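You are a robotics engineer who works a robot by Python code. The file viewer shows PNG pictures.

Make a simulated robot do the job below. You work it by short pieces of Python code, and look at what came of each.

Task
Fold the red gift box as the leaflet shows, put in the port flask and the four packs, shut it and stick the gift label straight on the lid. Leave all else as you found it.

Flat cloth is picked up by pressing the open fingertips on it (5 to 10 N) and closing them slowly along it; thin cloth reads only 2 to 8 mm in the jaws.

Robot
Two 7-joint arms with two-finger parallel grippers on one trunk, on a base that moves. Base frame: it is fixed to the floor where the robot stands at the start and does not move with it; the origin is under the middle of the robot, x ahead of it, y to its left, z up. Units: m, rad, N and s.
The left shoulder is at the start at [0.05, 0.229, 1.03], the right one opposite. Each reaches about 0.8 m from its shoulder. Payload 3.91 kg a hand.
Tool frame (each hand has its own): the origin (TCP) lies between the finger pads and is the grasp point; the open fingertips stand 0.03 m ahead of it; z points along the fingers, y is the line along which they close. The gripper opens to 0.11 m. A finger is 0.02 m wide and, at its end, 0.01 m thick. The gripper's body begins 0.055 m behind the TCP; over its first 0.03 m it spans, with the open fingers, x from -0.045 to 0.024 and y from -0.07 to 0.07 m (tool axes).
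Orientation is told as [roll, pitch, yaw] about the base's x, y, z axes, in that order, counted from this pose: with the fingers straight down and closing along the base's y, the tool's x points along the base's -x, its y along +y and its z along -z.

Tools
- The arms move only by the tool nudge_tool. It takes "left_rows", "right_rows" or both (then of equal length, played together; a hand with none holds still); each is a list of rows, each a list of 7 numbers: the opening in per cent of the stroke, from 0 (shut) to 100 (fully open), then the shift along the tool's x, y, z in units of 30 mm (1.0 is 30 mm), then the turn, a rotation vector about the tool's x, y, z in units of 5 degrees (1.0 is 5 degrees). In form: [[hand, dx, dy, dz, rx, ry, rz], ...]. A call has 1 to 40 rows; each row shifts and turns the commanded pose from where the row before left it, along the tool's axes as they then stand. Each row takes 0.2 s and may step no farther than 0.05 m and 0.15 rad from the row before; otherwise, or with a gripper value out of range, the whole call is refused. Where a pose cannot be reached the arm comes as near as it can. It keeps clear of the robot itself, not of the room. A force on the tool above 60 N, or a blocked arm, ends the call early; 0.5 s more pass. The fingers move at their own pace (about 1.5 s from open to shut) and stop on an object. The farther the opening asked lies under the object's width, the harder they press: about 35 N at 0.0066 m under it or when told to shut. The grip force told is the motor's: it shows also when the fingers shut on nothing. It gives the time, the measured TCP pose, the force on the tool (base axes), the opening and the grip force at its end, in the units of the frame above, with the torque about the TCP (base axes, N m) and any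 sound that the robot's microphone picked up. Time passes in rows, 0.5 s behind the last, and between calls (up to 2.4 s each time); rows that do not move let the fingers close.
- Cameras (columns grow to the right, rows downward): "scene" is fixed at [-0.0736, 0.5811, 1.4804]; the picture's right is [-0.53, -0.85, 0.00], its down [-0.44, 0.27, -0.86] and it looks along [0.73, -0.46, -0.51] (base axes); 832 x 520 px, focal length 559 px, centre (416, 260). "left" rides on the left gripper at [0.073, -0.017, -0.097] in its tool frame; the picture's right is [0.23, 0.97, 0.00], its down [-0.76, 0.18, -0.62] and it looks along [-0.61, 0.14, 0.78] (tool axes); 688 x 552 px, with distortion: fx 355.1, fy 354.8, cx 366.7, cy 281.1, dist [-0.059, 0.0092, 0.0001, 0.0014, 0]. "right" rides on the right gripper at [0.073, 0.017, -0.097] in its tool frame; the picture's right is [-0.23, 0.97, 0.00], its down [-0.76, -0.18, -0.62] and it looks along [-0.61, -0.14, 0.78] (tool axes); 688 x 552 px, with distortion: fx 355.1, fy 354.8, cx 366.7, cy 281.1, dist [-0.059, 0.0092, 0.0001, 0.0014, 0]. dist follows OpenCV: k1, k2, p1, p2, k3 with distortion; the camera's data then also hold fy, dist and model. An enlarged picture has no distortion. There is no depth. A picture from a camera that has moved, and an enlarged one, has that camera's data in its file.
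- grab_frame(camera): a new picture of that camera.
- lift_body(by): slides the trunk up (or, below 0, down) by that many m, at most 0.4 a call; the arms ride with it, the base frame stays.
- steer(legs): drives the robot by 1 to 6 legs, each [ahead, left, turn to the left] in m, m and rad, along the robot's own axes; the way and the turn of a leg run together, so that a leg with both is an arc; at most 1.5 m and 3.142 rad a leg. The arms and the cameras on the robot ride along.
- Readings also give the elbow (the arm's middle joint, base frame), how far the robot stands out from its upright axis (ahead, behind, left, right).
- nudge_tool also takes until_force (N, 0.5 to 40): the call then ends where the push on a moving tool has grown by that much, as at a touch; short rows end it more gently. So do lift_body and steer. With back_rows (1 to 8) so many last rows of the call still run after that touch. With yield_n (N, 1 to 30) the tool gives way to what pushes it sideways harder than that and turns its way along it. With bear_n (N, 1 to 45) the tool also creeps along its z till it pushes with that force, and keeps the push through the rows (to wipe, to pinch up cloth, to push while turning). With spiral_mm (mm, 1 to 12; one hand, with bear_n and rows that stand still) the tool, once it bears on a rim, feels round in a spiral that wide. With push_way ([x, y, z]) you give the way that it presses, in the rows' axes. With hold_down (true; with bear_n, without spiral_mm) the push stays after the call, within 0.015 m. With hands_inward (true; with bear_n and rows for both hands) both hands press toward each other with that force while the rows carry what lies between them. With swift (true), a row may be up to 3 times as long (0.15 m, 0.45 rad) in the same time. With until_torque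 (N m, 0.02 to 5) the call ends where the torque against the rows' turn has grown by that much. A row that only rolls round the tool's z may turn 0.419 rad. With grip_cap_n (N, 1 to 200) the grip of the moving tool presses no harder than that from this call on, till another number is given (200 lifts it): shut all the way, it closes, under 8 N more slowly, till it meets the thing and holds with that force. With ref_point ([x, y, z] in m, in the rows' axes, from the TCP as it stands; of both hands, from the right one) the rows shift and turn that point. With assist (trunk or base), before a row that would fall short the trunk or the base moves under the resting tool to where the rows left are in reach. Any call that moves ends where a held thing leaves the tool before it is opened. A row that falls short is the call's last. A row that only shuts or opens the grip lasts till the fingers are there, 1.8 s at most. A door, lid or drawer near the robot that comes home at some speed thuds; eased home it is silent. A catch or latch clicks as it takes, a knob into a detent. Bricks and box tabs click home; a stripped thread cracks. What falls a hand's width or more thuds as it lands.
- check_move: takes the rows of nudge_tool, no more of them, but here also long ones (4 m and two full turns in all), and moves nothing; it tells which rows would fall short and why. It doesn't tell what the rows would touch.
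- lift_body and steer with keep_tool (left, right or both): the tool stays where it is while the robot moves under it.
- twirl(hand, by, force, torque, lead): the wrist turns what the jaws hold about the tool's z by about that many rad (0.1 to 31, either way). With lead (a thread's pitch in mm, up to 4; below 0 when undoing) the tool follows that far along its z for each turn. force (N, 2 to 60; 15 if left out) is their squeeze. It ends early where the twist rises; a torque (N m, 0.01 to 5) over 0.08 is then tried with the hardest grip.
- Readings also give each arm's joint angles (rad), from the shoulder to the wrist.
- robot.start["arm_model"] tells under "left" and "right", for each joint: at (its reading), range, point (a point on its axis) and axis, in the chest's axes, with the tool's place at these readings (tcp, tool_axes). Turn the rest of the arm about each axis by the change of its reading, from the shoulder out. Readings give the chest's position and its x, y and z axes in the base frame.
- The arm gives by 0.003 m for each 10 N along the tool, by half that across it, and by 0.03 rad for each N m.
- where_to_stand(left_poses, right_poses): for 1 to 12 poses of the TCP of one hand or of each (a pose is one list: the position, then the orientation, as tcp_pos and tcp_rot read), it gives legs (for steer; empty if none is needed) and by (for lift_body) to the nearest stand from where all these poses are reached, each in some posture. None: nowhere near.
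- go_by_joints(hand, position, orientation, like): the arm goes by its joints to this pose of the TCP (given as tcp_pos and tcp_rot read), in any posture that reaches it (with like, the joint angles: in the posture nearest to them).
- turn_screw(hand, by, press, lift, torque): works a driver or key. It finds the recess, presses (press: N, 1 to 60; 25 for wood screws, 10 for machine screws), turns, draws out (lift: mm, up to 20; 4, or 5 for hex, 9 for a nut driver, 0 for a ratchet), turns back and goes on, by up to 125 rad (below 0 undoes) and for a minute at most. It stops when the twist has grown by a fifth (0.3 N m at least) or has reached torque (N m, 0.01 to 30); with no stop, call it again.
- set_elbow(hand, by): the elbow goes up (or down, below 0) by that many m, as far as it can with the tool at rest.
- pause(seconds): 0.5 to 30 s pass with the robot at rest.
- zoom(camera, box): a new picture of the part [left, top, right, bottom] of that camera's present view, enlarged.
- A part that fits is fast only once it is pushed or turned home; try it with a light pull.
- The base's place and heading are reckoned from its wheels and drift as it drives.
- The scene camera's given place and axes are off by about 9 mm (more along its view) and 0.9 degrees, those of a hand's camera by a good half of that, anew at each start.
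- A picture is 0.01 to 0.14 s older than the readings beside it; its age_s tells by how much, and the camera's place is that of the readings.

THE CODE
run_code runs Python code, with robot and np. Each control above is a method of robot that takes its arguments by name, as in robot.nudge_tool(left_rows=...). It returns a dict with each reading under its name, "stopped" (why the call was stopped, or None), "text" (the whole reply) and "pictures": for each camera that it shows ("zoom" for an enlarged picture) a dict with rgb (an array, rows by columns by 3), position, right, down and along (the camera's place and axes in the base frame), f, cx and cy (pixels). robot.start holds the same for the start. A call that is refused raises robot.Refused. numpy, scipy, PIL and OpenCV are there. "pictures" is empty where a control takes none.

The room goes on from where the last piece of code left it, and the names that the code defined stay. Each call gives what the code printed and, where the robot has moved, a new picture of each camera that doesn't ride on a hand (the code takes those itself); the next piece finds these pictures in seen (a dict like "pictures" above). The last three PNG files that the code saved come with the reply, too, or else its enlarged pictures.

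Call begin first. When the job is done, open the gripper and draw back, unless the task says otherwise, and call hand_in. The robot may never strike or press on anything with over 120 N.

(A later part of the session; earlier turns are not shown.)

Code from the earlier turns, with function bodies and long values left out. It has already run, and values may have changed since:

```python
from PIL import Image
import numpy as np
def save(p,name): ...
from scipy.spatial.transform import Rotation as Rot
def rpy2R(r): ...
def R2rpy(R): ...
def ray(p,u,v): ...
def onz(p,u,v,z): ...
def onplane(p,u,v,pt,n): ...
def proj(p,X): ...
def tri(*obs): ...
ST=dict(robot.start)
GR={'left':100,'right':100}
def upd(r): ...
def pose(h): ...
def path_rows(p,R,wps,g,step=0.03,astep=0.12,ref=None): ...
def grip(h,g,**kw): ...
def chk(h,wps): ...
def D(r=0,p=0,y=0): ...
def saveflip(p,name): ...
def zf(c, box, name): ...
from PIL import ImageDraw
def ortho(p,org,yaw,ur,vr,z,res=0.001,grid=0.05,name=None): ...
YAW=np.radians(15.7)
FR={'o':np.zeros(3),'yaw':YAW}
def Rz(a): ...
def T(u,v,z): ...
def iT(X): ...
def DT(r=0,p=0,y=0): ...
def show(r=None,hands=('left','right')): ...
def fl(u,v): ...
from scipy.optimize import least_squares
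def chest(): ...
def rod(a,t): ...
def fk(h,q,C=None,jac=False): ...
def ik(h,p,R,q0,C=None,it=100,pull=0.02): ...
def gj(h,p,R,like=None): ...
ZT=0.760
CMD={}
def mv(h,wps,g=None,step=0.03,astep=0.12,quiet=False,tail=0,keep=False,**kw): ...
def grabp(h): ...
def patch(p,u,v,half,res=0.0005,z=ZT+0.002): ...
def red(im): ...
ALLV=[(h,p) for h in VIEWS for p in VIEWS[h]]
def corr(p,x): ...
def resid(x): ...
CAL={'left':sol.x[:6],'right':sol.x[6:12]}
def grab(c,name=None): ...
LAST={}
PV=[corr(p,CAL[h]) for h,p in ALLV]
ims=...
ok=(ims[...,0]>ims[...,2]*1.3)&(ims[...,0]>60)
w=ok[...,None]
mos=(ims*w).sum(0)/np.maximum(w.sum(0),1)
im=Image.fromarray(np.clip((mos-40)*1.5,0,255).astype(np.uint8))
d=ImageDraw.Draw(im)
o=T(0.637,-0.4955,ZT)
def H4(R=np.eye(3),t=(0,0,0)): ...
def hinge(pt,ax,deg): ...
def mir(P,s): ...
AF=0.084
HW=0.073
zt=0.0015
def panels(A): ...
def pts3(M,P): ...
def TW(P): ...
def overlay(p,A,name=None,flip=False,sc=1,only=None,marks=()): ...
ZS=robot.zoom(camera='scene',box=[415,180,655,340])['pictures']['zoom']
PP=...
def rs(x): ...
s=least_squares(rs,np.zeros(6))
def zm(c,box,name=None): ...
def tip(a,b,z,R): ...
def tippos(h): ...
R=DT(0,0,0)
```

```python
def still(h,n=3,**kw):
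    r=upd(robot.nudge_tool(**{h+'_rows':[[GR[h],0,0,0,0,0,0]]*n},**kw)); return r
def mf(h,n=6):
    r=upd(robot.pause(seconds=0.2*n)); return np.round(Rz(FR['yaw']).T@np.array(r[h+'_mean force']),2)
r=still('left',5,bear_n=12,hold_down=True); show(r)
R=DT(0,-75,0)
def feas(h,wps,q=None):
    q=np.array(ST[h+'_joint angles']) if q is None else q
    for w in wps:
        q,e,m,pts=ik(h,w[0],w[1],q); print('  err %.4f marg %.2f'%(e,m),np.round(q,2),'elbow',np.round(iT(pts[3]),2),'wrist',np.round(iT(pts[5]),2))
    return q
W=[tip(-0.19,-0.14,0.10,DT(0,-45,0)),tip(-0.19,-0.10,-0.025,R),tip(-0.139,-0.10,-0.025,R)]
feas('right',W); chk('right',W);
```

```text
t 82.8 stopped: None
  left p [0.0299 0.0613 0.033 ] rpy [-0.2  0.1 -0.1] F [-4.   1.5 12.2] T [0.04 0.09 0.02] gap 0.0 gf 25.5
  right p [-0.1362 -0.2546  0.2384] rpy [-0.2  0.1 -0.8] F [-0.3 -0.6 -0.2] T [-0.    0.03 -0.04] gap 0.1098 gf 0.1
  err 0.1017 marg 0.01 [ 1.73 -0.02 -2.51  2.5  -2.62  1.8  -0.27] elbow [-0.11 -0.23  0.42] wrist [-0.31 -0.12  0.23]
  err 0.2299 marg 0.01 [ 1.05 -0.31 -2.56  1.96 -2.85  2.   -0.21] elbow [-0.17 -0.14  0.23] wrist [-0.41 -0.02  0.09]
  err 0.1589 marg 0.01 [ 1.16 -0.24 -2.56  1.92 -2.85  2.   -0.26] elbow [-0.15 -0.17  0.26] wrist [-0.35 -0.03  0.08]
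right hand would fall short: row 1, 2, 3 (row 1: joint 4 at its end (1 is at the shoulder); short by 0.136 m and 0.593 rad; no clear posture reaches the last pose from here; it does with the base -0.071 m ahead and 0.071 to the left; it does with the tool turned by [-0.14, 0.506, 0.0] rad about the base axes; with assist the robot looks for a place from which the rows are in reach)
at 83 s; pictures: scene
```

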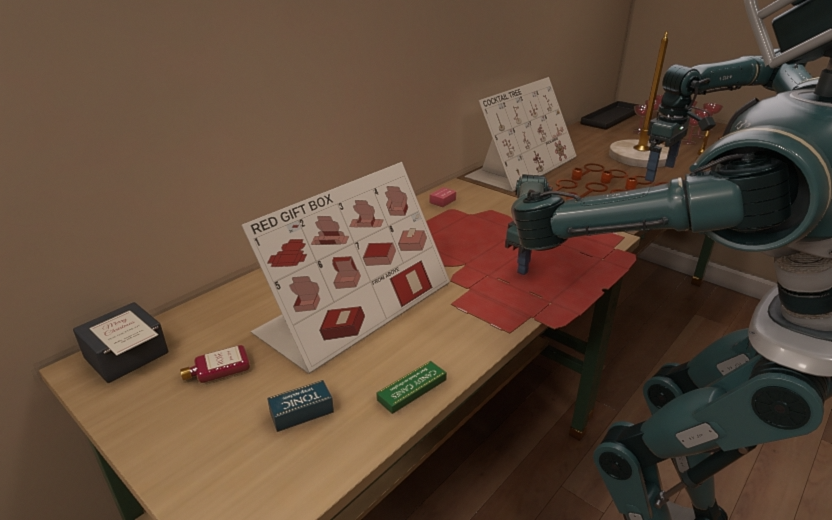

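```python
for o in [(0,-55,45),(0,-65,50),(0,-60,35),(0,-70,60),(0,-50,20)]:
    R=DT(*o);print(o,R[:,2]@Rz(FR['yaw']))
    W=[tip(-0.19,-0.16,0.10,DT(0,o[1]/2,o[2]/2)),tip(-0.19,-0.12,-0.025,R),tip(-0.139,-0.10,-0.025,R),tip(-0.06,-0.10,0.05,R)]
    feas('right',W); chk('right',W)
```

```text
(0, -55, 45) [ 0.5792  0.5792 -0.5736]
  err 0.1573 marg 0.01 [ 1.17  1.05 -1.79  2.5  -2.64  1.43 -1.78] elbow [-0.26 -0.51  0.32] wrist [-0.23 -0.21  0.26]
  err 0.0531 marg 0.01 [-0.53  0.78 -0.54  2.23 -2.85  0.4  -2.99] elbow [-0.52 -0.45  0.18] wrist [-0.32 -0.25  0.1 ]
  err 0.0228 marg 0.01 [-0.27  0.73 -0.66  2.15 -2.85  0.49 -2.99] elbow [-0.47 -0.44  0.16] wrist [-0.27 -0.23  0.1 ]
  err 0.0000 marg 0.06 [ 0.34  0.92 -1.02  2.19 -2.8   0.62 -2.63] elbow [-0.34 -0.48  0.2 ] wrist [-0.19 -0.23  0.18]
right hand would fall short: row 1, 2, 3, 4 (row 1: joint 4 at its end (1 is at the shoulder); short by 0.103 m and 0.419 rad; another posture of the arm reaches the last pose; with assist the robot looks for a place from which the rows are in reach)
(0, -65, 50) [ 0.5826  0.6943 -0.4226]
  err 0.1845 marg 0.01 [ 1.    1.14 -1.72  2.5  -2.82  1.36 -1.88] elbow [-0.3  -0.52  0.31] wrist [-0.24 -0.23  0.24]
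  err 0.0364 marg 0.01 [-0.46  0.88 -0.64  2.1  -2.85  0.05 -2.99] elbow [-0.5  -0.48  0.2 ] wrist [-0.32 -0.27  0.07]
  err 0.0085 marg 0.01 [-0.21  0.84 -0.77  2.03 -2.85  0.14 -2.99] elbow [-0.45 -0.47  0.17] wrist [-0.27 -0.25  0.07]
  err 0.0000 marg 0.10 [ 0.23  0.95 -0.96  2.11 -2.76  0.3  -2.79] elbow [-0.36 -0.49  0.2 ] wrist [-0.19 -0.25  0.14]
right hand would fall short: row 1, 2, 3, 4 (row 1: joint 4 at its end (1 is at the shoulder); short by 0.109 m and 0.506 rad; another posture of the arm reaches the last pose; with assist the robot looks for a place from which the rows are in reach)
(0, -60, 35) [ 0.7094  0.4967 -0.5   ]
  err 0.1680 marg 0.01 [ 1.18  1.   -1.86  2.5  -2.74  1.5  -1.64] elbow [-0.25 -0.5   0.32] wrist [-0.24 -0.21  0.25]
  err 0.1126 marg 0.01 [-0.72  0.53 -0.4   2.2  -2.85  0.3  -2.99] elbow [-0.58 -0.39  0.17] wrist [-0.35 -0.23  0.09]
  err 0.0995 marg 0.01 [-0.5   0.48 -0.47  2.14 -2.85  0.43 -2.99] elbow [-0.54 -0.38  0.14] wrist [-0.29 -0.21  0.09]
  err 0.0190 marg 0.01 [-0.18  0.54 -0.51  2.22 -2.85  0.72 -2.99] elbow [-0.45 -0.4   0.12] wrist [-0.22 -0.21  0.16]
right hand would fall short: row 1, 2, 3, 4 (row 1: joint 4 at its end (1 is at the shoulder); short by 0.107 m and 0.401 rad; another posture of the arm reaches the last pose; with assist the robot looks for a place from which the rows are in reach)
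(0, -70, 60) [ 0.4698  0.8138 -0.342 ]
  err 0.1907 marg 0.01 [ 0.86  1.24 -1.61  2.5  -2.85  1.24 -2.02] elbow [-0.33 -0.53  0.31] wrist [-0.25 -0.25  0.23]
  err 0.0038 marg 0.01 [-0.14  1.04 -0.98  1.99 -2.85 -0.19 -2.99] elbow [-0.43 -0.51  0.22] wrist [-0.29 -0.3   0.05]
  err 0.0000 marg 0.02 [ 0.14  0.98 -1.15  1.92 -2.77 -0.14 -2.98] elbow [-0.39 -0.49  0.2 ] wrist [-0.24 -0.28  0.05]
  err 0.0000 marg 0.20 [ 0.62  1.04 -1.4   1.98 -2.64 -0.04 -2.8 ] elbow [-0.32 -0.51  0.25] wrist [-0.16 -0.28  0.13]
right hand would fall short: row 1, 2, 3, 4 (row 1: joint 4 at its end (1 is at the shoulder); short by 0.11 m and 0.559 rad; another posture of the arm reaches the last pose; with assist the robot looks for a place from which the rows are in reach)
(0, -50, 20) [ 0.7198  0.262  -0.6428]
  err 0.1310 marg 0.01 [ 1.37  0.86 -1.95  2.5  -2.53  1.54 -1.4 ] elbow [-0.21 -0.47  0.34] wrist [-0.23 -0.18  0.27]
  err 0.1998 marg 0.01 [ 1.46 -0.25 -2.56  2.36 -2.85  1.72 -0.22] elbow [-0.12 -0.16  0.34] wrist [-0.36 -0.09  0.18]
  err 0.1294 marg 0.01 [ 1.49 -0.04 -2.56  2.24 -2.85  1.52 -0.47] elbow [-0.11 -0.23  0.35] wrist [-0.3  -0.09  0.16]
  err 0.1395 marg 0.01 [ 1.62  0.43 -2.48  2.29 -2.85  1.25 -0.97] elbow [-0.13 -0.37  0.39] wrist [-0.22 -0.16  0.2 ]
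right hand would fall short: row 1, 2, 3, 4 (row 1: joint 4 at its end (1 is at the shoulder); short by 0.1 m and 0.314 rad; another posture of the arm reaches the last pose; with assist the robot looks for a place from which the rows are in reach)
at 83 s; pictures: scene
```

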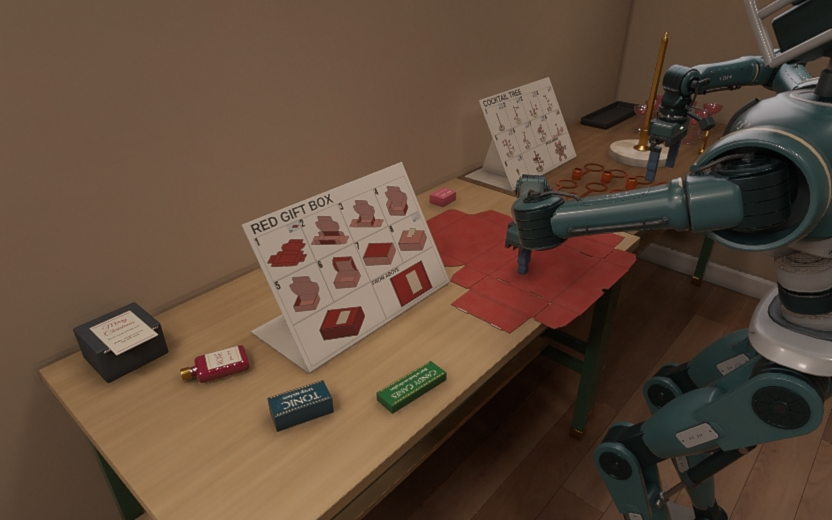

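```python
SEEDS=[np.array(s) for s in ([1.3,1.0,-1.3,2.0,-1.5,1.5,-2.2],[1.3,1.0,-1.3,2.0,1.6,-1.5,1.0],[0.3,0.8,-0.5,1.8,0,0.6,0],[0.3,0.8,-0.5,1.8,0.5,-0.8,0.5],[1.3,1.0,-1.3,2.0,-1.5,1.5,1.0],[1.3,1.0,-1.3,2.0,1.6,-1.5,-2.0],[0.2,1.9,-0.1,2.1,1.9,-1.5,0.5],[0.3,0.8,-0.5,1.8,-1.5,0.6,2],[0.3,0.8,-0.5,1.8,1.5,0.6,-2])]
def dens(wps,step=0.05,astep=0.3):
    out=[wps[0][:2]]
    for w in wps[1:]:
        p,R=out[-1];rv=Rot.from_matrix(R.T@w[1]).as_rotvec()
        n=max(1,int(np.ceil(max(np.linalg.norm(w[0]-p)/step,np.linalg.norm(rv)/astep))))
        for i in range(1,n+1): out.append((p+(w[0]-p)*i/n,R@Rot.from_rotvec(rv*i/n).as_matrix()))
    return out
def track(h,wps,q,C=None,first=80):
    E=0;M=9;qs=[];ze=9
    for i,w in enumerate(dens(wps)):
        q,e,m,pts=ik(h,w[0],w[1],q,C,it=first if i==0 else 25);E=max(E,e);M=min(M,m);qs.append(q);ze=min(ze,pts[3][2]-ZT)
    return E,M,qs,ze
def Coff(da=0,db=0,dz=0):
    cp,cR=chest(); return (cp+Rz(FR['yaw'])@np.array([da,db,dz]),cR)
def plan(h,wps,C=None,n=3):
    res=[]
    for k,s in enumerate([np.array(ST[h+'_joint angles'])]+SEEDS):
        q,e,m,pts=ik(h,wps[0][0],wps[0][1],s,C,it=60)
        if e>0.003: continue
        E,M,qs,ze=track(h,wps,q,C,25)
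        res.append((E*20-M,k,E,M,qs,ze))
    res.sort(key=lambda x:x[0])
    for x in res[:n]+[x for x in res[n:] if x[1]==0]: print('  seed',x[1],'err %.4f marg %.2f'%x[2:4],np.round(x[4][0],2),np.round(x[4][-1],2),'elbow z %.2f'%x[5])
    return res
for off in [(0,0,0),(0,0,0.08),(-0.08,0,0),(-0.08,0,0.06)]:
  for o in [(0,-70,0),(0,-70,35)]:
    R=DT(*o);print(off,o)
    W=[tip(-0.19,-0.12,-0.025,R),tip(-0.139,-0.10,-0.025,R),tip(-0.06,-0.10,0.05,R)]
    plan('right',W,Coff(*off),2)
```

```text
(0, 0, 0) (0, -70, 0)
  seed 9 err 0.0000 marg 0.41 [-0.48  0.47 -0.96  2.    1.7   1.01 -1.53] [-0.15  0.35 -0.87  2.1   2.2   1.05 -2.  ] elbow z 0.10
  seed 4 err 0.0000 marg 0.41 [-0.59  0.39 -0.82  2.   -1.51 -0.87  1.59] [-0.2   0.31 -0.82  2.1  -0.95 -0.99  1.1 ] elbow z 0.09
(0, 0, 0) (0, -70, 35)
  seed 6 err 0.0000 marg 0.36 [-0.72  0.54 -0.42  2.07  0.72  0.02 -0.63] [-0.38  0.29 -0.28  2.15  0.59 -0.53 -0.46] elbow z 0.10
  seed 3 err 0.0000 marg 0.36 [-0.73  0.53 -0.41  2.07  0.21  0.01 -0.12] [-0.29  0.5  -0.45  2.15  0.29 -0.43  0.01] elbow z 0.12
(0, 0, 0.08) (0, -70, 0)
  seed 9 err 0.0000 marg 0.68 [-0.41  0.4  -0.96  1.67  1.56  0.97 -1.26] [-0.19  0.31 -0.84  1.83  2.01  0.88 -1.75] elbow z 0.17
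  seed 7 err 0.0000 marg 0.68 [-0.19  0.5  -1.27  1.67 -1.38 -1.2   1.91] [-0.02  0.42 -1.05  1.83 -1.05 -1.05  1.51] elbow z 0.18
(0, 0, 0.08) (0, -70, 35)
  seed 9 err 0.0000 marg 0.64 [-0.29  0.74 -1.    1.74  1.26  0.48 -0.91] [ 0.06  0.75 -1.01  1.87  2.2   0.34 -1.63] elbow z 0.21
  seed 6 err 0.0000 marg 0.64 [-0.19  0.78 -1.13  1.74  1.36  0.55 -0.95] [ 0.09  0.77 -1.06  1.87  2.17  0.37 -1.58] elbow z 0.22
(-0.08, 0, 0) (0, -70, 0)
  seed 4 err 0.0000 marg 0.57 [-0.44  0.29 -0.7   1.95 -1.28 -0.75  1.4 ] [ 0.    0.24 -0.74  1.93 -0.77 -0.94  1.02] elbow z 0.09
  seed 7 err 0.0000 marg 0.57 [-0.14  0.52 -1.08  1.95 -1.14 -1.1   1.56] [ 0.15  0.37 -0.92  1.93 -0.73 -1.07  1.19] elbow z 0.10
(-0.08, 0, 0) (0, -70, 35)
  seed 6 err 0.0000 marg 0.53 [-0.48  0.49 -0.4   1.99  0.71 -0.15 -0.53] [-0.09  0.32 -0.34  1.94  0.62 -0.55 -0.36] elbow z 0.09
  seed 3 err 0.0000 marg 0.53 [-0.44  0.55 -0.47  1.99  0.23 -0.11  0.01] [ 0.03  0.53 -0.57  1.94  0.37 -0.43  0.1 ] elbow z 0.12
(-0.08, 0, 0.06) (0, -70, 0)
  seed 2 err 0.0000 marg 0.75 [ 0.13  0.53 -1.43  1.71 -1.09 -1.26  1.86] [ 0.27  0.43 -1.14  1.74 -0.8  -1.08  1.5 ] elbow z 0.17
  seed 7 err 0.0000 marg 0.74 [-0.15  0.45 -1.07  1.71 -1.27 -1.01  1.74] [ 0.11  0.34 -0.93  1.74 -0.87 -0.95  1.36] elbow z 0.15
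(-0.08, 0, 0.06) (0, -70, 35)
  seed 3 err 0.0000 marg 0.76 [-0.37  0.52 -0.55  1.75  0.25  0.06 -0.03] [ 0.03  0.51 -0.63  1.75  0.36 -0.25  0.07] elbow z 0.17
  seed 4 err 0.0000 marg 0.76 [-0.38  0.49 -0.52  1.75 -0.2   0.06  0.4 ] [ 0.11  0.59 -0.77  1.75 -0.01 -0.23  0.54] elbow z 0.17
at 83 s; pictures: none, as the robot has not moved
```

```python
mv('left',[tip(0.03,0.06,0.02,DT())])
r=upd(robot.lift_body(by=0.08,keep_tool='left')); show()
p,R=T(-0.15,-0.32,0.28),DT(0,0,0)
q,e,m,pts=ik('right',p,R,SEEDS[1]);print(q,e,m)
gj('right',p,R,q)
R=DT(0,-70,15)
W=[tip(-0.16,-0.25,0.12,DT(0,-20,5)),tip(-0.19,-0.15,0.02,DT(0,-50,15)),tip(-0.19,-0.11,-0.025,R),tip(-0.139,-0.10,-0.025,R),tip(-0.06,-0.10,0.05,R)]
feas('right',W);chk('right',W);
```

```text
t 83.3 stopped: None
  left p [0.0314 0.0603 0.0445] rpy [-0.2 -0.1 -0.1] F [ 0.3  0.6 -0.8] T [-0.02  0.01 -0.02] gap 0.0 gf 24.9
t 85.1 stopped: None
  left p [0.03   0.0597 0.0434] rpy [-0.2 -0.1 -0.1] F [0.3 0.4 0. ] T [0.02 0.01 0.01] gap 0.0 gf 24.9
  right p [-0.1357 -0.2548  0.3182] rpy [-0.2  0.1 -0.8] F [ 1.   0.1 -0.7] T [ 0.   -0.02  0.  ] gap 0.1098 gf 0.0
[ 1.4094  1.4035 -1.3927  2.3399  1.5646 -1.6028  0.9227] 3.9296908462303554e-16 0.17333829657752808
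t 89.7 stopped: None
  right p [-0.1506 -0.3216  0.2793] rpy [ 0.1 -0.2  0.1] F [ 0.2  0.5 -0.8] T [ 0.01  0.01 -0.01] gap 0.1098 gf 0.2
  q [1.459, 1.401, -1.429, 2.339, 1.58, -1.604, 0.923]
  err 0.0067 marg 0.01 [ 0.84  1.25 -1.49  2.5   0.6  -1.29  1.28] elbow [-0.33 -0.53  0.39] wrist [-0.23 -0.26  0.33]
  err 0.0000 marg 0.32 [ 0.05  0.89 -1.4   2.2  -0.72 -1.08  1.49] elbow [-0.4  -0.47  0.26] wrist [-0.35 -0.19  0.16]
  err 0.0000 marg 0.77 [-0.14  0.64 -1.31  1.74 -1.43 -0.99  1.92] elbow [-0.45 -0.41  0.21] wrist [-0.39 -0.16  0.05]
  err 0.0000 marg 0.81 [-0.1   0.58 -1.2   1.71 -1.36 -0.87  1.86] elbow [-0.44 -0.4   0.19] wrist [-0.34 -0.15  0.05]
  err 0.0000 marg 0.60 [-0.01  0.59 -1.04  1.91 -0.97 -0.78  1.47] elbow [-0.41 -0.4   0.2 ] wrist [-0.26 -0.15  0.13]
right hand would fall short: row 2, 3, 4, 5 (row 2: the arm would meet the robot's body; short by 0.027 m and 0.105 rad; another posture of the arm reaches the last pose; with assist the robot looks for a place from which the rows are in reach)
at 90 s; pictures: scene
```

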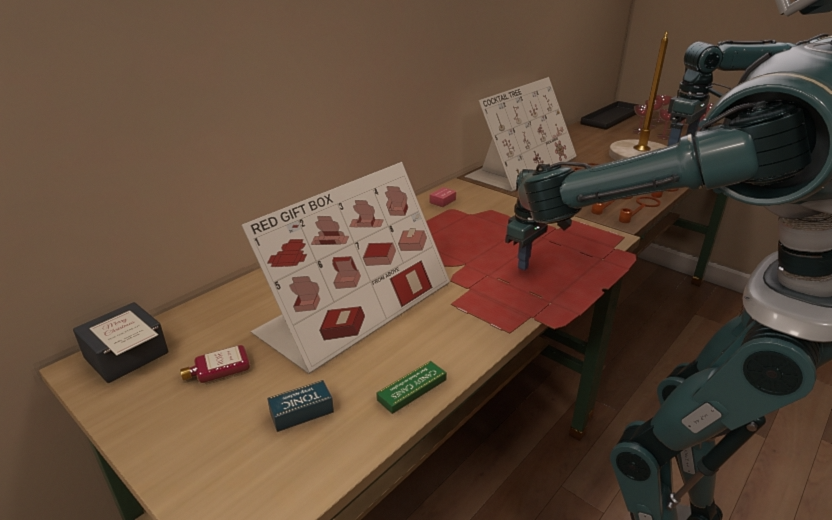

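```python
for o in [(0,-65,35),(0,-68,45),(0,-60,30)]:
    R=DT(*o)
    W=[tip(-0.16,-0.30,0.08,DT(0,-20,10)),tip(-0.185,-0.2,0.0,DT(0,-45,o[2])),tip(-0.18,-0.13,-0.025,R),tip(-0.139,-0.10,-0.025,R),tip(-0.139,-0.10,0.0,R),tip(-0.06,-0.10,0.05,R)]
    chk('right',W);
```

```text
right hand would fall short: row 3, 4, 5, 6 (row 3: the arm would meet the robot's body; short by 0.029 m and 0.14 rad; another posture of the arm reaches the last pose; with assist the robot looks for a place from which the rows are in reach)
right hand would fall short: row 3, 4, 5 (row 3: the arm would meet the robot's body; short by 0.009 m and 0.052 rad; another posture of the arm reaches the last pose; with assist the robot looks for a place from which the rows are in reach)
right hand would fall short: row 3, 4, 5, 6 (row 3: the arm would meet the robot's body; short by 0.04 m and 0.157 rad; another posture of the arm reaches the last pose; with assist the robot looks for a place from which the rows are in reach)
at 90 s; pictures: scene
```

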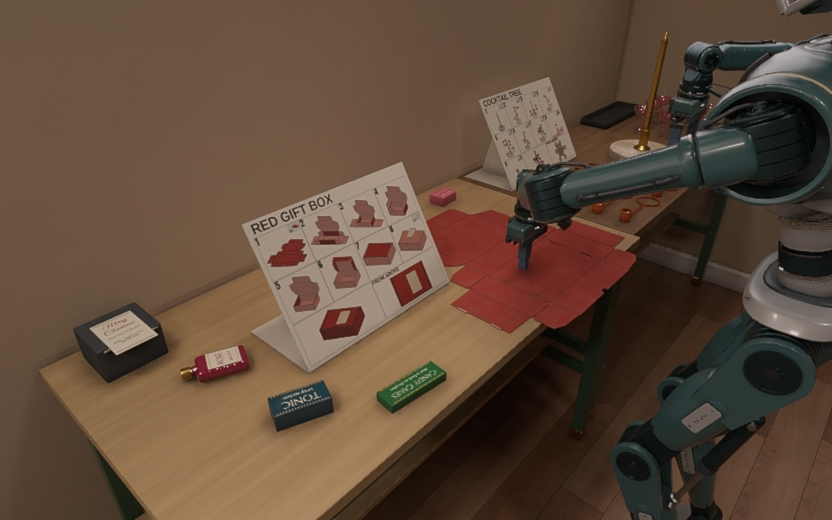

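```python
mv('left',[tip(0.03,0.06,0.04,DT())])
r=upd(robot.steer(legs=[[-0.07,0,0]],keep_tool='left')); show(); print(iT(ST['chest position']))
for o in [(0,-65,35),(0,-70,20)]:
    R=DT(*o)
    W=[tip(-0.2,-0.28,0.08,DT(0,-20,10)),tip(-0.19,-0.2,0.0,DT(0,-45,o[2])),tip(-0.18,-0.13,-0.025,R),tip(-0.139,-0.10,-0.025,R),tip(-0.139,-0.10,0.0,R),tip(-0.06,-0.10,0.05,R)]
    chk('right',W);
```

```text
t 90.3 stopped: None
  left p [0.0311 0.0571 0.0681] rpy [-0.2 -0.1 -0.1] F [ 0.2 -0.2  0.2] T [-0.02  0.02 -0.01] gap 0.0 gf 25.3
t 92.6 stopped: None
  left p [0.0345 0.0587 0.068 ] rpy [-0.2 -0.1 -0.1] F [-0.1 -0.2 -0.5] T [0.01 0.01 0.02] gap 0.0 gf 25.0
  right p [-0.2174 -0.32    0.2797] rpy [ 0.1 -0.2  0.1] F [-0.2  0.1 -0.5] T [ 0.03  0.   -0.01] gap 0.1098 gf 0.1
[-0.5309 -0.0157  0.4643]
every row is in reach
every row is in reach
at 93 s; pictures: scene
```

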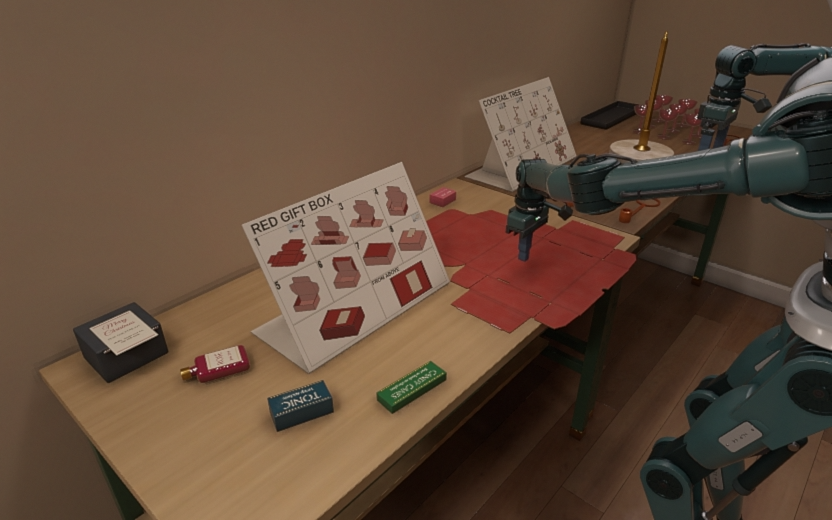

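```python
def hold(h,a,b,R,f=12,z0=0.02):
    mv(h,[tip(a,b,z0,R)],quiet=True)
    mv(h,[tip(a,b,0.006,R)],quiet=True,step=0.007)
    r=still(h,5,bear_n=f,hold_down=True); CMD[h]=None; show(r,(h,))
hold('left',0.01,0.06,DT())
R=DT(0,-70,20)
mv('right',[tip(-0.2,-0.28,0.08,DT(0,-20,10)),tip(-0.20,-0.2,0.0,DT(0,-45,20)),tip(-0.185,-0.12,-0.027,R)],g=0)
mv('right',[tip(-0.135,-0.09,-0.027,R)],step=0.015)
Ra=grab('right');overlay(Ra,{},'r.png',flip=True); La=grab('left');overlay(La,{},'l.png',flip=True)
zm('scene',[415,180,680,350],'z.png');
```

```text
t 95.5 stopped: None
  left p [0.0089 0.0587 0.0325] rpy [ 0.4  0.2 -0.1] F [-3.5  3.   9.8] T [0.07 0.05 0.02] gap 0.0 gf 25.0
t 99.3 stopped: None
  right p [-0.212  -0.1304 -0.0164] rpy [ -0.8 -69.9  20.6] F [-0.1 -0.6 -0.5] T [-0.01  0.   -0.02] gap 0.0 gf 24.8
t 100.5 stopped: None
  right p [-0.1601 -0.0966 -0.0168] rpy [  0.5 -69.6  20. ] F [0.5 0.7 0.4] T [ 0.02  0.   -0.05] gap 0.0 gf 24.4
at 101 s; pictures: scene, r.png, l.png, z.png
```

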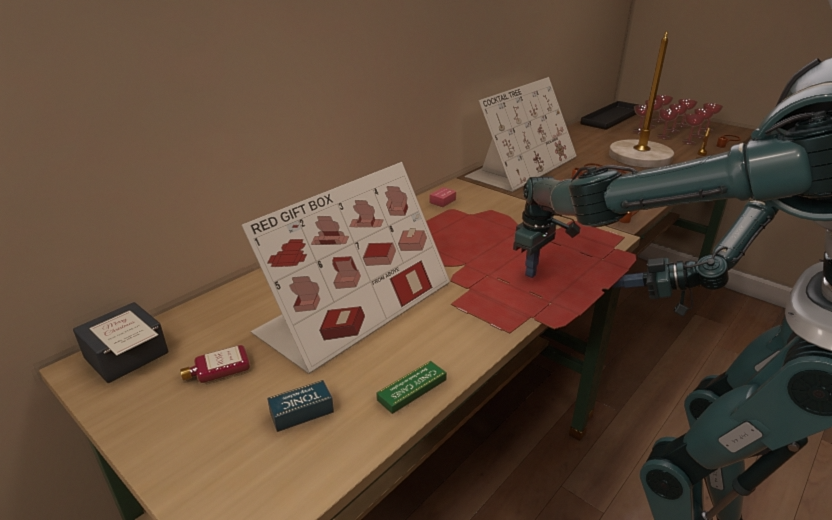

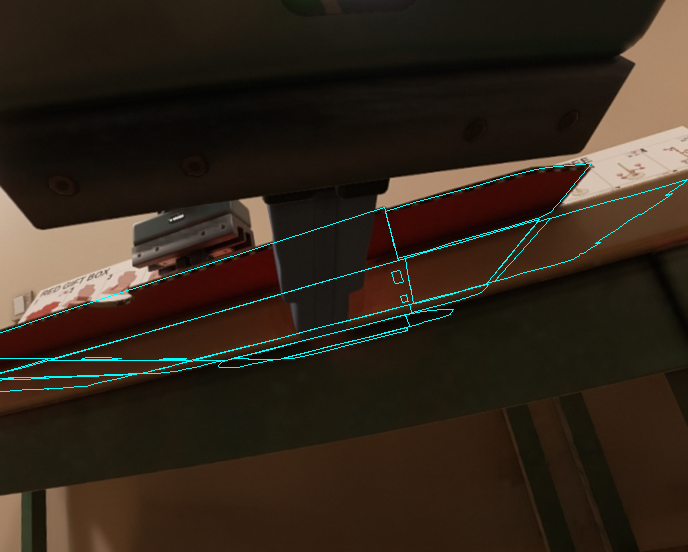

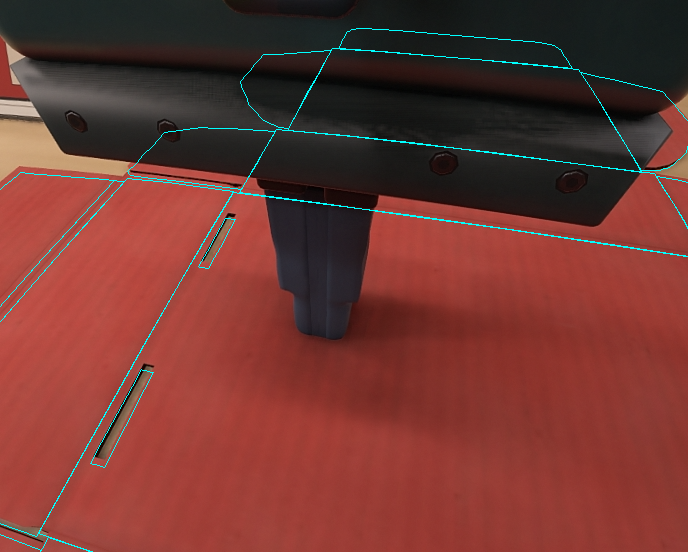

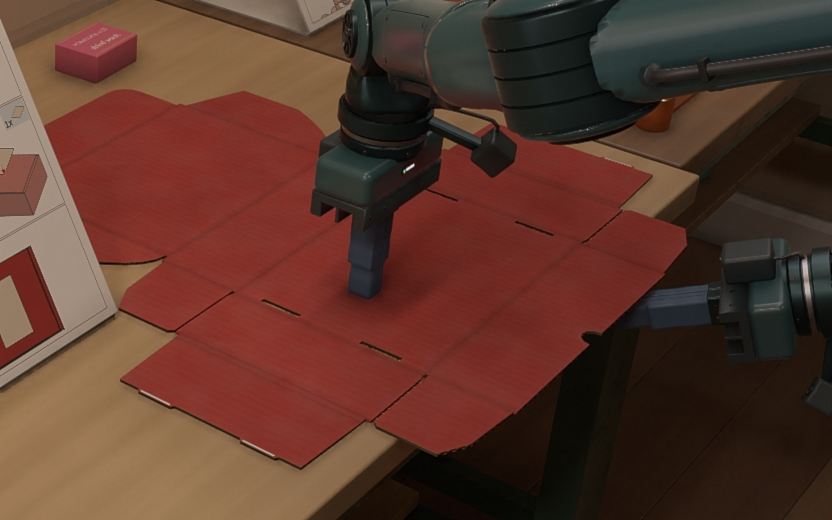

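```python
FR['o']=T(0.003,0,0)
def toB(R): return Rz(FR['yaw']).T@R
def supp(R,n,hx=0.009,hy=0.009):
    Rb=toB(R); return hx*abs(n@Rb[:,0])+hy*abs(n@Rb[:,1])
def frontpt(th,R,b=-0.09,r=0.052,off=0):
    t=np.radians(th);d=np.array([-np.cos(t),0,np.sin(t)]);n=np.array([-np.sin(t),0,-np.cos(t)])
    c=np.array([-AF,b,zt])+r*d+n*(0.0015+supp(R,n)+off)
    return tip(*c,R)
F0=mf('right');print('F0',F0)
for ths in ([0,10,20,30],[45,60],[75,90]):
    mv('right',[frontpt(t,R) for t in ths],step=0.008,keep=True,quiet=True)
    print(ths[-1],mf('right'),tippos('right'))
ZB=[415,150,680,350]
overlay(zm('scene',ZB),{'F':90},'z.png',only=['F','EFl','EFr','floor']);
```

```text
F0 [-0.08 -0.24  0.15]
30 [-1.12 -1.25 -4.38] [-0.1339 -0.0895  0.0174]
60 [-4.21 -1.92 -4.39] [-0.1208 -0.0909  0.0396]
90 [-3.97 -2.33 -4.67] [-0.0918 -0.0908  0.0518]
at 110 s; pictures: scene, z.png
```

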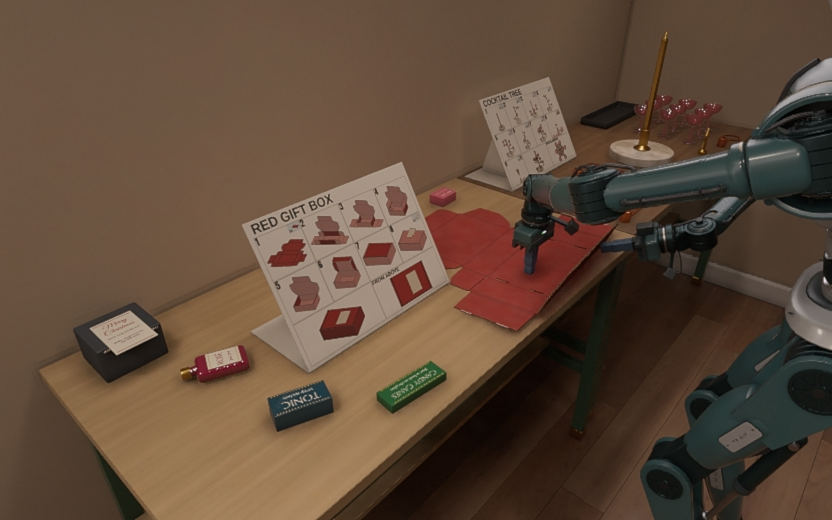

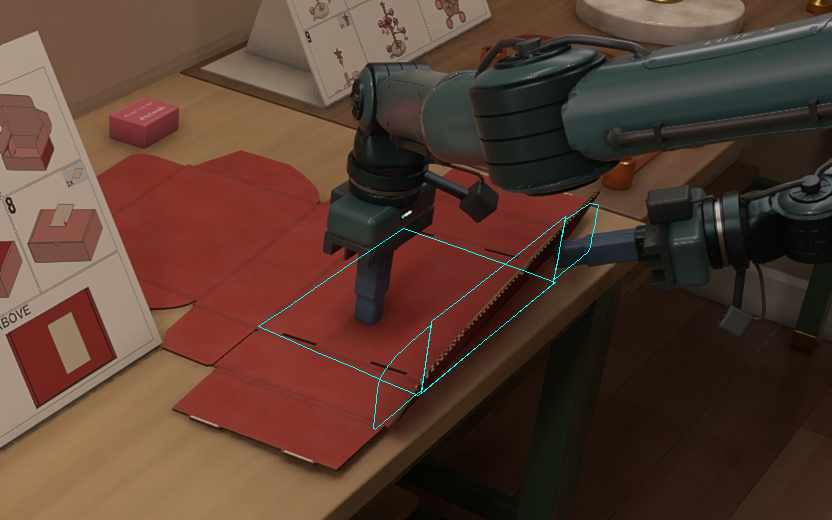

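```python
show(); print(mf('left'))
Ra=grab('right');overlay(Ra,{'F':90},'r.png',flip=True,only=['F','EFl','EFr','floor']); La=grab('left');overlay(La,{},'l.png',flip=True)
zm('scene',[450,200,640,340],'z.png');
```

```text
t 110.1 stopped: None
  left p [0.0107 0.0589 0.0398] rpy [ 0.1 -0.4 -0. ] F [ 6.1  0.5 11. ] T [ 0.01 -0.05  0.03] gap 0.0 gf 25.1
  right p [-0.1181 -0.1007  0.0623] rpy [  1.5 -69.6  18.8] F [-3.4 -2.5 -4.1] T [-0.01  0.16 -0.08] gap 0.0 gf 25.5
[ 6.24  0.83 10.79]
at 111 s; pictures: scene, r.png, l.png, z.png
```

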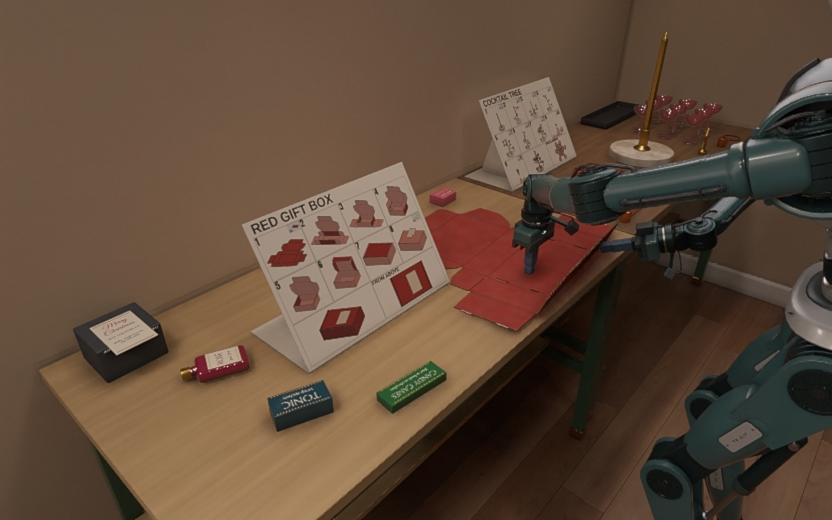

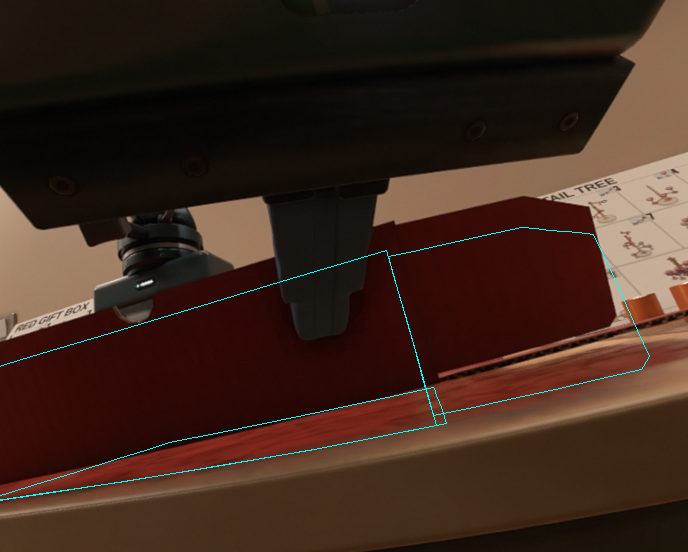

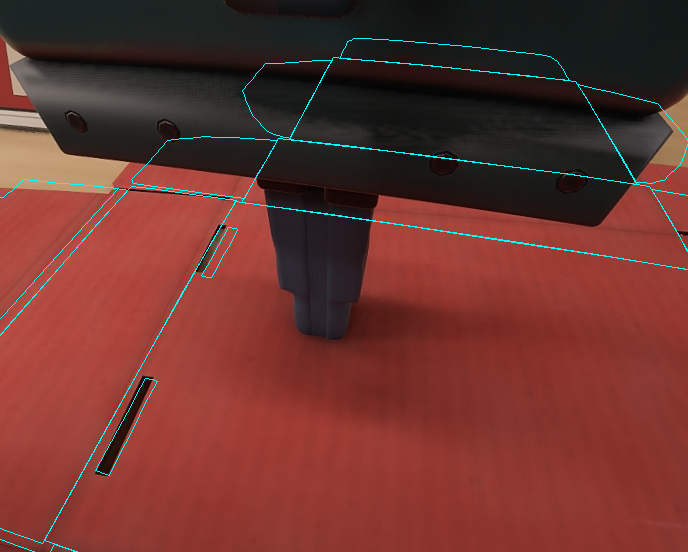

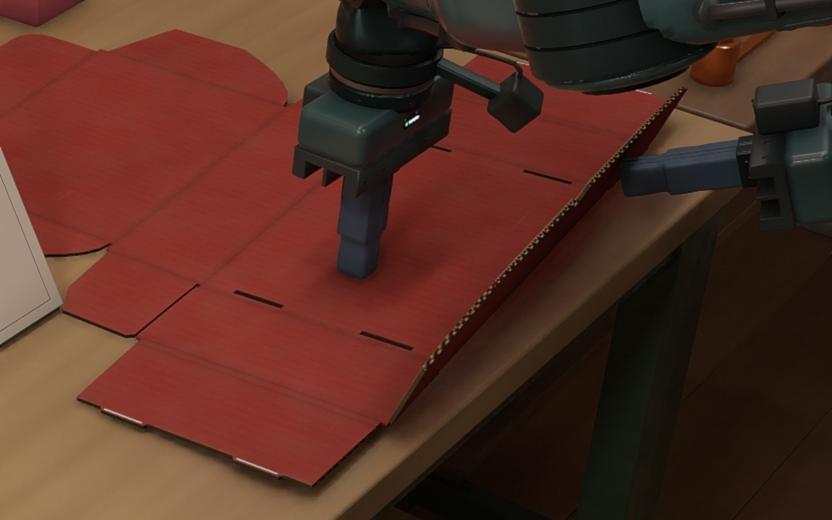

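```python
mv('right',[tip(-0.115,-0.09,0.035,R),tip(-0.15,-0.09,0.015,R),tip(-0.19,-0.10,0.0,R)],step=0.008,keep=True)
show()
Ra=grab('right');overlay(Ra,{'F':30},'r.png',flip=True,only=['F','EFl','EFr','floor']); La=grab('left');overlay(La,{},'l.png',flip=True)
Zs=zm('scene',[450,200,660,350]);overlay(Zs,{'F':30},'z.png');
```

```text
t 114.9 stopped: None
  right p [-0.2155 -0.1089  0.0099] rpy [  1.1 -70.   19.4] F [ 0.3 -0.5 -0.2] T [-0.04  0.01 -0.01] gap 0.0 gf 25.3
t 114.9 stopped: None
  left p [0.0089 0.0611 0.0324] rpy [ 0.5 -0.2 -0.1] F [ 1.2  2.8 11.8] T [ 0.04 -0.    0.04] gap 0.0 gf 24.7
  right p [-0.2155 -0.1089  0.0099] rpy [  1.1 -70.   19.4] F [ 0.3 -0.5 -0.2] T [-0.04  0.01 -0.01] gap 0.0 gf 25.3
at 115 s; pictures: scene, r.png, l.png, z.png
```

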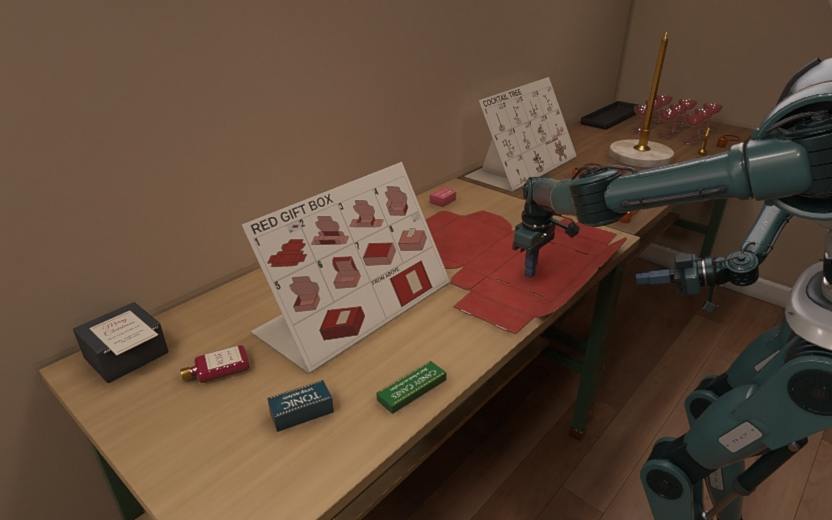

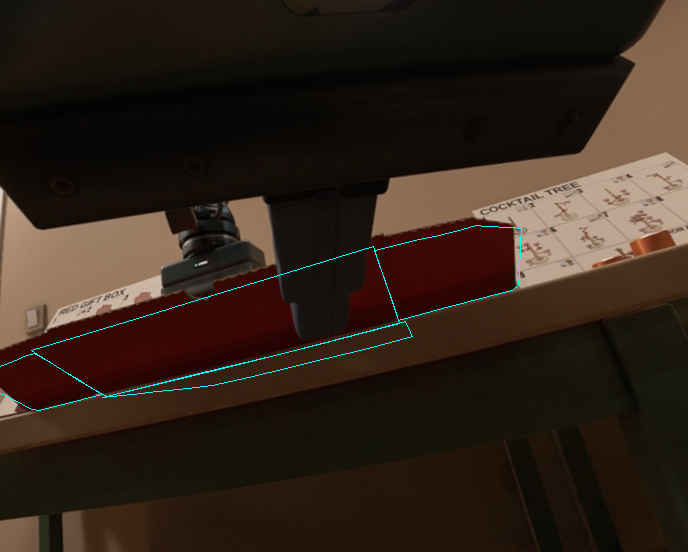

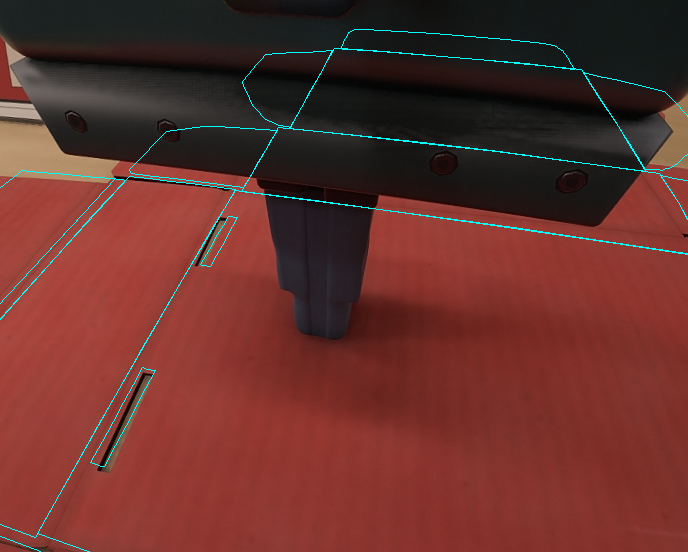

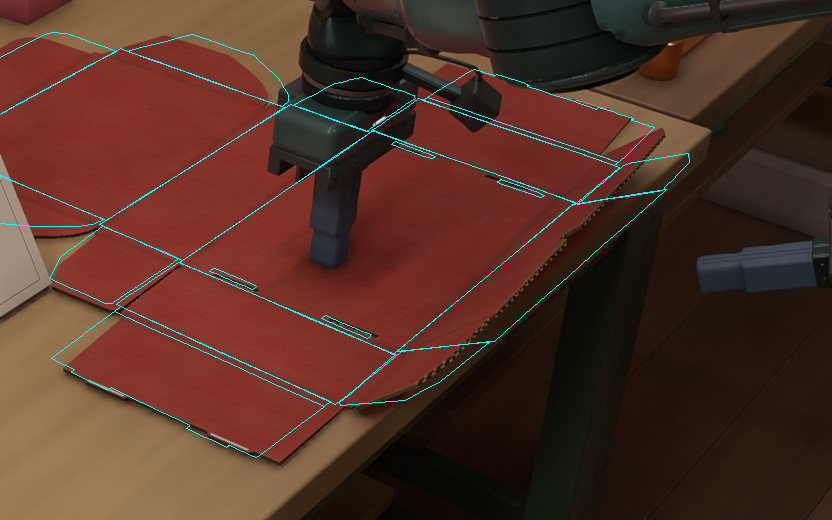

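```python
FR0={'o':FR['o']-Rz(FR['yaw'])@np.array([0.003,0,0]),'yaw':FR['yaw']}
def fixscene(p):
    q=dict(p);Q=Rz(FR['yaw']-FR0['yaw'])
    q['position']=FR['o']+Q@(p['position']-FR0['o'])
    for k in('right','down','along'): q[k]=Q@p[k]
    return q
def zm(c,box,name=None):
    p=corr(robot.zoom(camera=c,box=[int(b) for b in box])['pictures']['zoom'],CAL[c])
    if c=='scene': p=fixscene(p)
    if name: save(p,name)
    return p
def grab(c,name=None):
    p=corr(robot.grab_frame(camera=c)['pictures'][c],CAL[c])
    if c=='scene': p=fixscene(p)
    if name: (save if c=='scene' else saveflip)(p,name)
    return p
def P3(A,pan,a,b,dz=0):
    M=panels(A)[pan][0]; return (M@np.array([a,b,zt+dz,1]))[:3]
def fit(A,keys,obs):
    """obs: (pic,flipped,panel,(a,b),(u,v))"""
    def f(x):
        B=dict(A);B.update(zip(keys,x));PN=panels(B);e=[]
        for p,flp,pan,ab,px in obs:
            H,W=p['rgb'].shape[:2]
            if flp: px=(W-1-px[0],H-1-px[1])
            X=(PN[pan][0]@np.array([ab[0],ab[1],zt+(ab[2] if len(ab)>2 else 0),1]))[:3]
            e.append(proj(p,T(*X))[0]-px)
        return np.ravel(e)
    s=least_squares(f,[A.get(k,0) for k in keys],x_scale=[0.001 if k in'abz' else 1 for k in keys])
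    B=dict(A);B.update(zip(keys,[round(float(v),4) for v in s.x]));print({k:B[k] for k in keys},'res',np.round(s.fun,0));return B
Zs=fixscene(Zs)
A=fit({'F':35},['a','b','yaw','F'],[(Zs,0,'Il',(.078,.2785),(64,368)),(Zs,0,'Il',(-.078,.2785),(279,461)),(Zs,0,'floor',(.0445,.1218),(232,283)),(Zs,0,'floor',(-.0445,.1218),(351,329)),(Zs,0,'floor',(-.0445,-.1218),(507,184)),(Zs,0,'EFr',(-.139,-.204),(662,128)),(Zs,0,'F',(-.157,0),(563,243))])
overlay(Zs,A,'z.png');overlay(La,A,'l.png',flip=True);
```

```text
{'a': 0.0086, 'b': 0.0021, 'yaw': 3.68, 'F': 40.546} res [-4.  2. -2.  3.  0. -0. -1. -2. -3. -2. -0.  2. 11. -8.]
at 115 s; pictures: z.png, l.png
```

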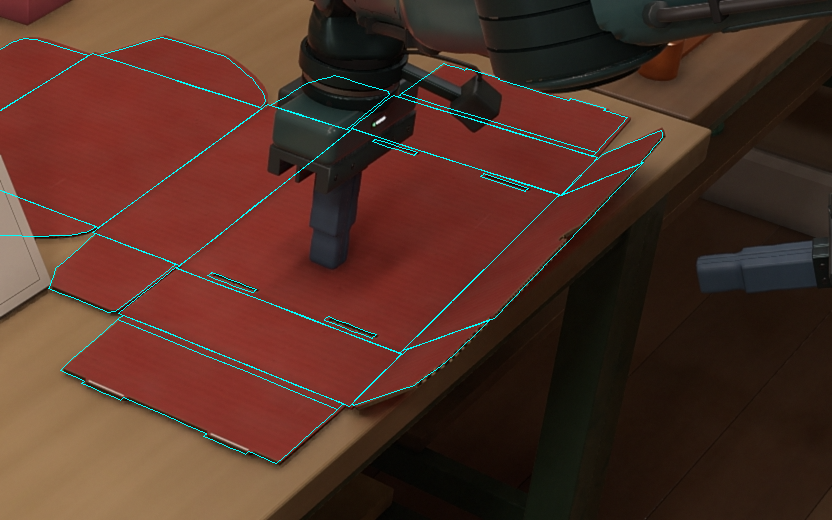

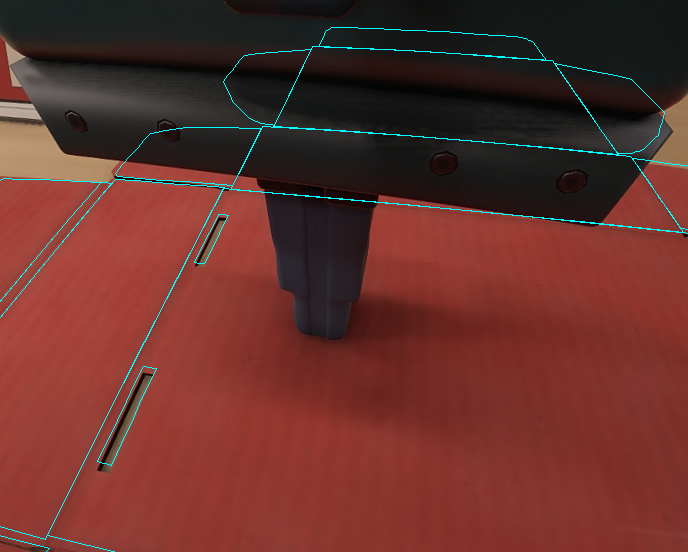

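```python
A.update(a=0.007)
def Ry(d): return Rot.from_euler('y',d,degrees=True).as_matrix()
def Rx(d): return Rot.from_euler('x',d,degrees=True).as_matrix()
def Rzd(d): return Rz(np.radians(d))
def pgrip(A,pan,ab,zdir,xdir,dn=0):
    """tip pose at panel point ab (flat coords); zdir,xdir: tool z and x in flat coords"""
    M=panels(A)[pan][0]; z=np.array(zdir,float);z/=np.linalg.norm(z);x=np.array(xdir,float);x-=z*(x@z);x/=np.linalg.norm(x)
    Rt=Rz(FR['yaw'])@M[:3,:3]@np.c_[x,np.cross(z,x),z]
    c=(M@np.array([ab[0],ab[1],zt+dn,1]))[:3]
    return tip(*c,Rt)
def wA(A,**k): B=dict(A);B.update(k);return B
mv('left',[tip(0.01,0.06,0.05,DT()),tip(-0.1,0.25,0.16,DT())],quiet=True)
def fg(A,r): return pgrip(A,'F',(-AF-r,-0.035),(1,0,0),(0,-1,0))
W=[fg(A,0.11),fg(A,0.03)]+[fg(wA(A,F=t),0.03) for t in(60,90,125)]
print(np.degrees(R2rpy(toB(W[0][1]))))
feas('right',W);chk('right',W);
```

```text
[-49.454   0.     93.68 ]
  err 0.0000 marg 0.47 [ 0.45  0.41 -1.45  2.04 -0.36 -1.53 -0.17] elbow [-0.36 -0.35  0.2 ] wrist [-0.32 -0.05  0.22]
  err 0.0000 marg 0.73 [ 0.37  0.33 -1.26  1.75 -0.38 -1.25 -0.26] elbow [-0.37 -0.33  0.19] wrist [-0.26 -0.05  0.16]
  err 0.0000 marg 0.58 [ 0.54  0.3  -1.2   1.73  0.14 -1.42 -0.44] elbow [-0.32 -0.32  0.21] wrist [-0.2  -0.05  0.22]
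  err 0.0000 marg 0.57 [ 1.01  0.21 -1.45  1.32  1.04 -1.43 -0.54] elbow [-0.23 -0.29  0.3 ] wrist [-0.07 -0.04  0.25]
  err 0.0417 marg 0.08 [ 1.13 -0.29 -1.44  0.12  1.46 -1.72 -1.23] elbow [-0.22 -0.14  0.34] wrist [ 0.04 -0.04  0.22]
right hand would fall short: row 5 (row 5: the arm is stretched; short by 0.009 m and 0.157 rad; the last pose is in reach with the trunk moved by -0.15 m; with assist the robot looks for a place from which the rows are in reach)
at 118 s; pictures: scene
```

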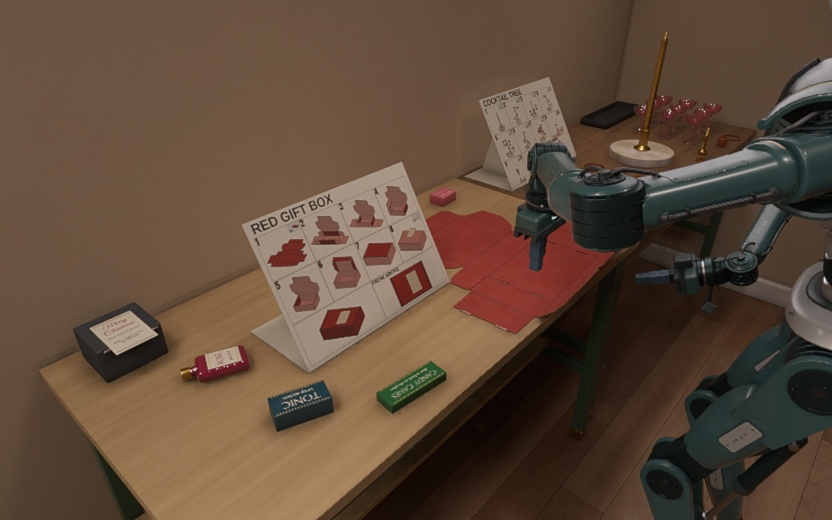

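```python
def fg(A,r,sl=25,b=-0.05,back=0):
    c,s=np.cos(np.radians(sl)),np.sin(np.radians(sl))
    return pgrip(A,'F',(-AF-r-back*c,b-back*s),(c,s,0),(s,-c,0))
for off in [(0,0,0),(0,0,-0.08),(0.04,0,-0.08)]:
    W=[fg(A,0.03,back=0.07),fg(A,0.03)]+[fg(wA(A,F=t),0.03) for t in(60,90,125)]
    print(off);E,M,qs,ze=track('right',W,np.array(ST['right_joint angles']),Coff(*off));print(E,M,qs[-1],ze)
chk('right',W);
```

```text
(0, 0, 0)
0.014176606958522093 0.010000000000000009 [ 1.1046 -0.1617 -1.4894  0.0449  1.9138 -1.645  -1.3791] 0.26406324430816563
(0, 0, -0.08)
6.459368261487019e-16 0.19835267713128957 [ 1.1941  0.1107 -1.4568  0.6229  1.9465 -1.6522 -1.0414] 0.21855723906267222
(0.04, 0, -0.08)
6.978264834080637e-16 0.10168483365902903 [ 1.1429  0.2759 -1.4412  0.9879  1.9277 -1.5665 -0.8653] 0.2053711880357285
right hand would fall short: row 5 (row 5: the arm is stretched; short by 0.003 m and 0.052 rad; the last pose is in reach with the trunk moved by -0.05 m; with assist the robot looks for a place from which the rows are in reach)
at 118 s; pictures: scene
```

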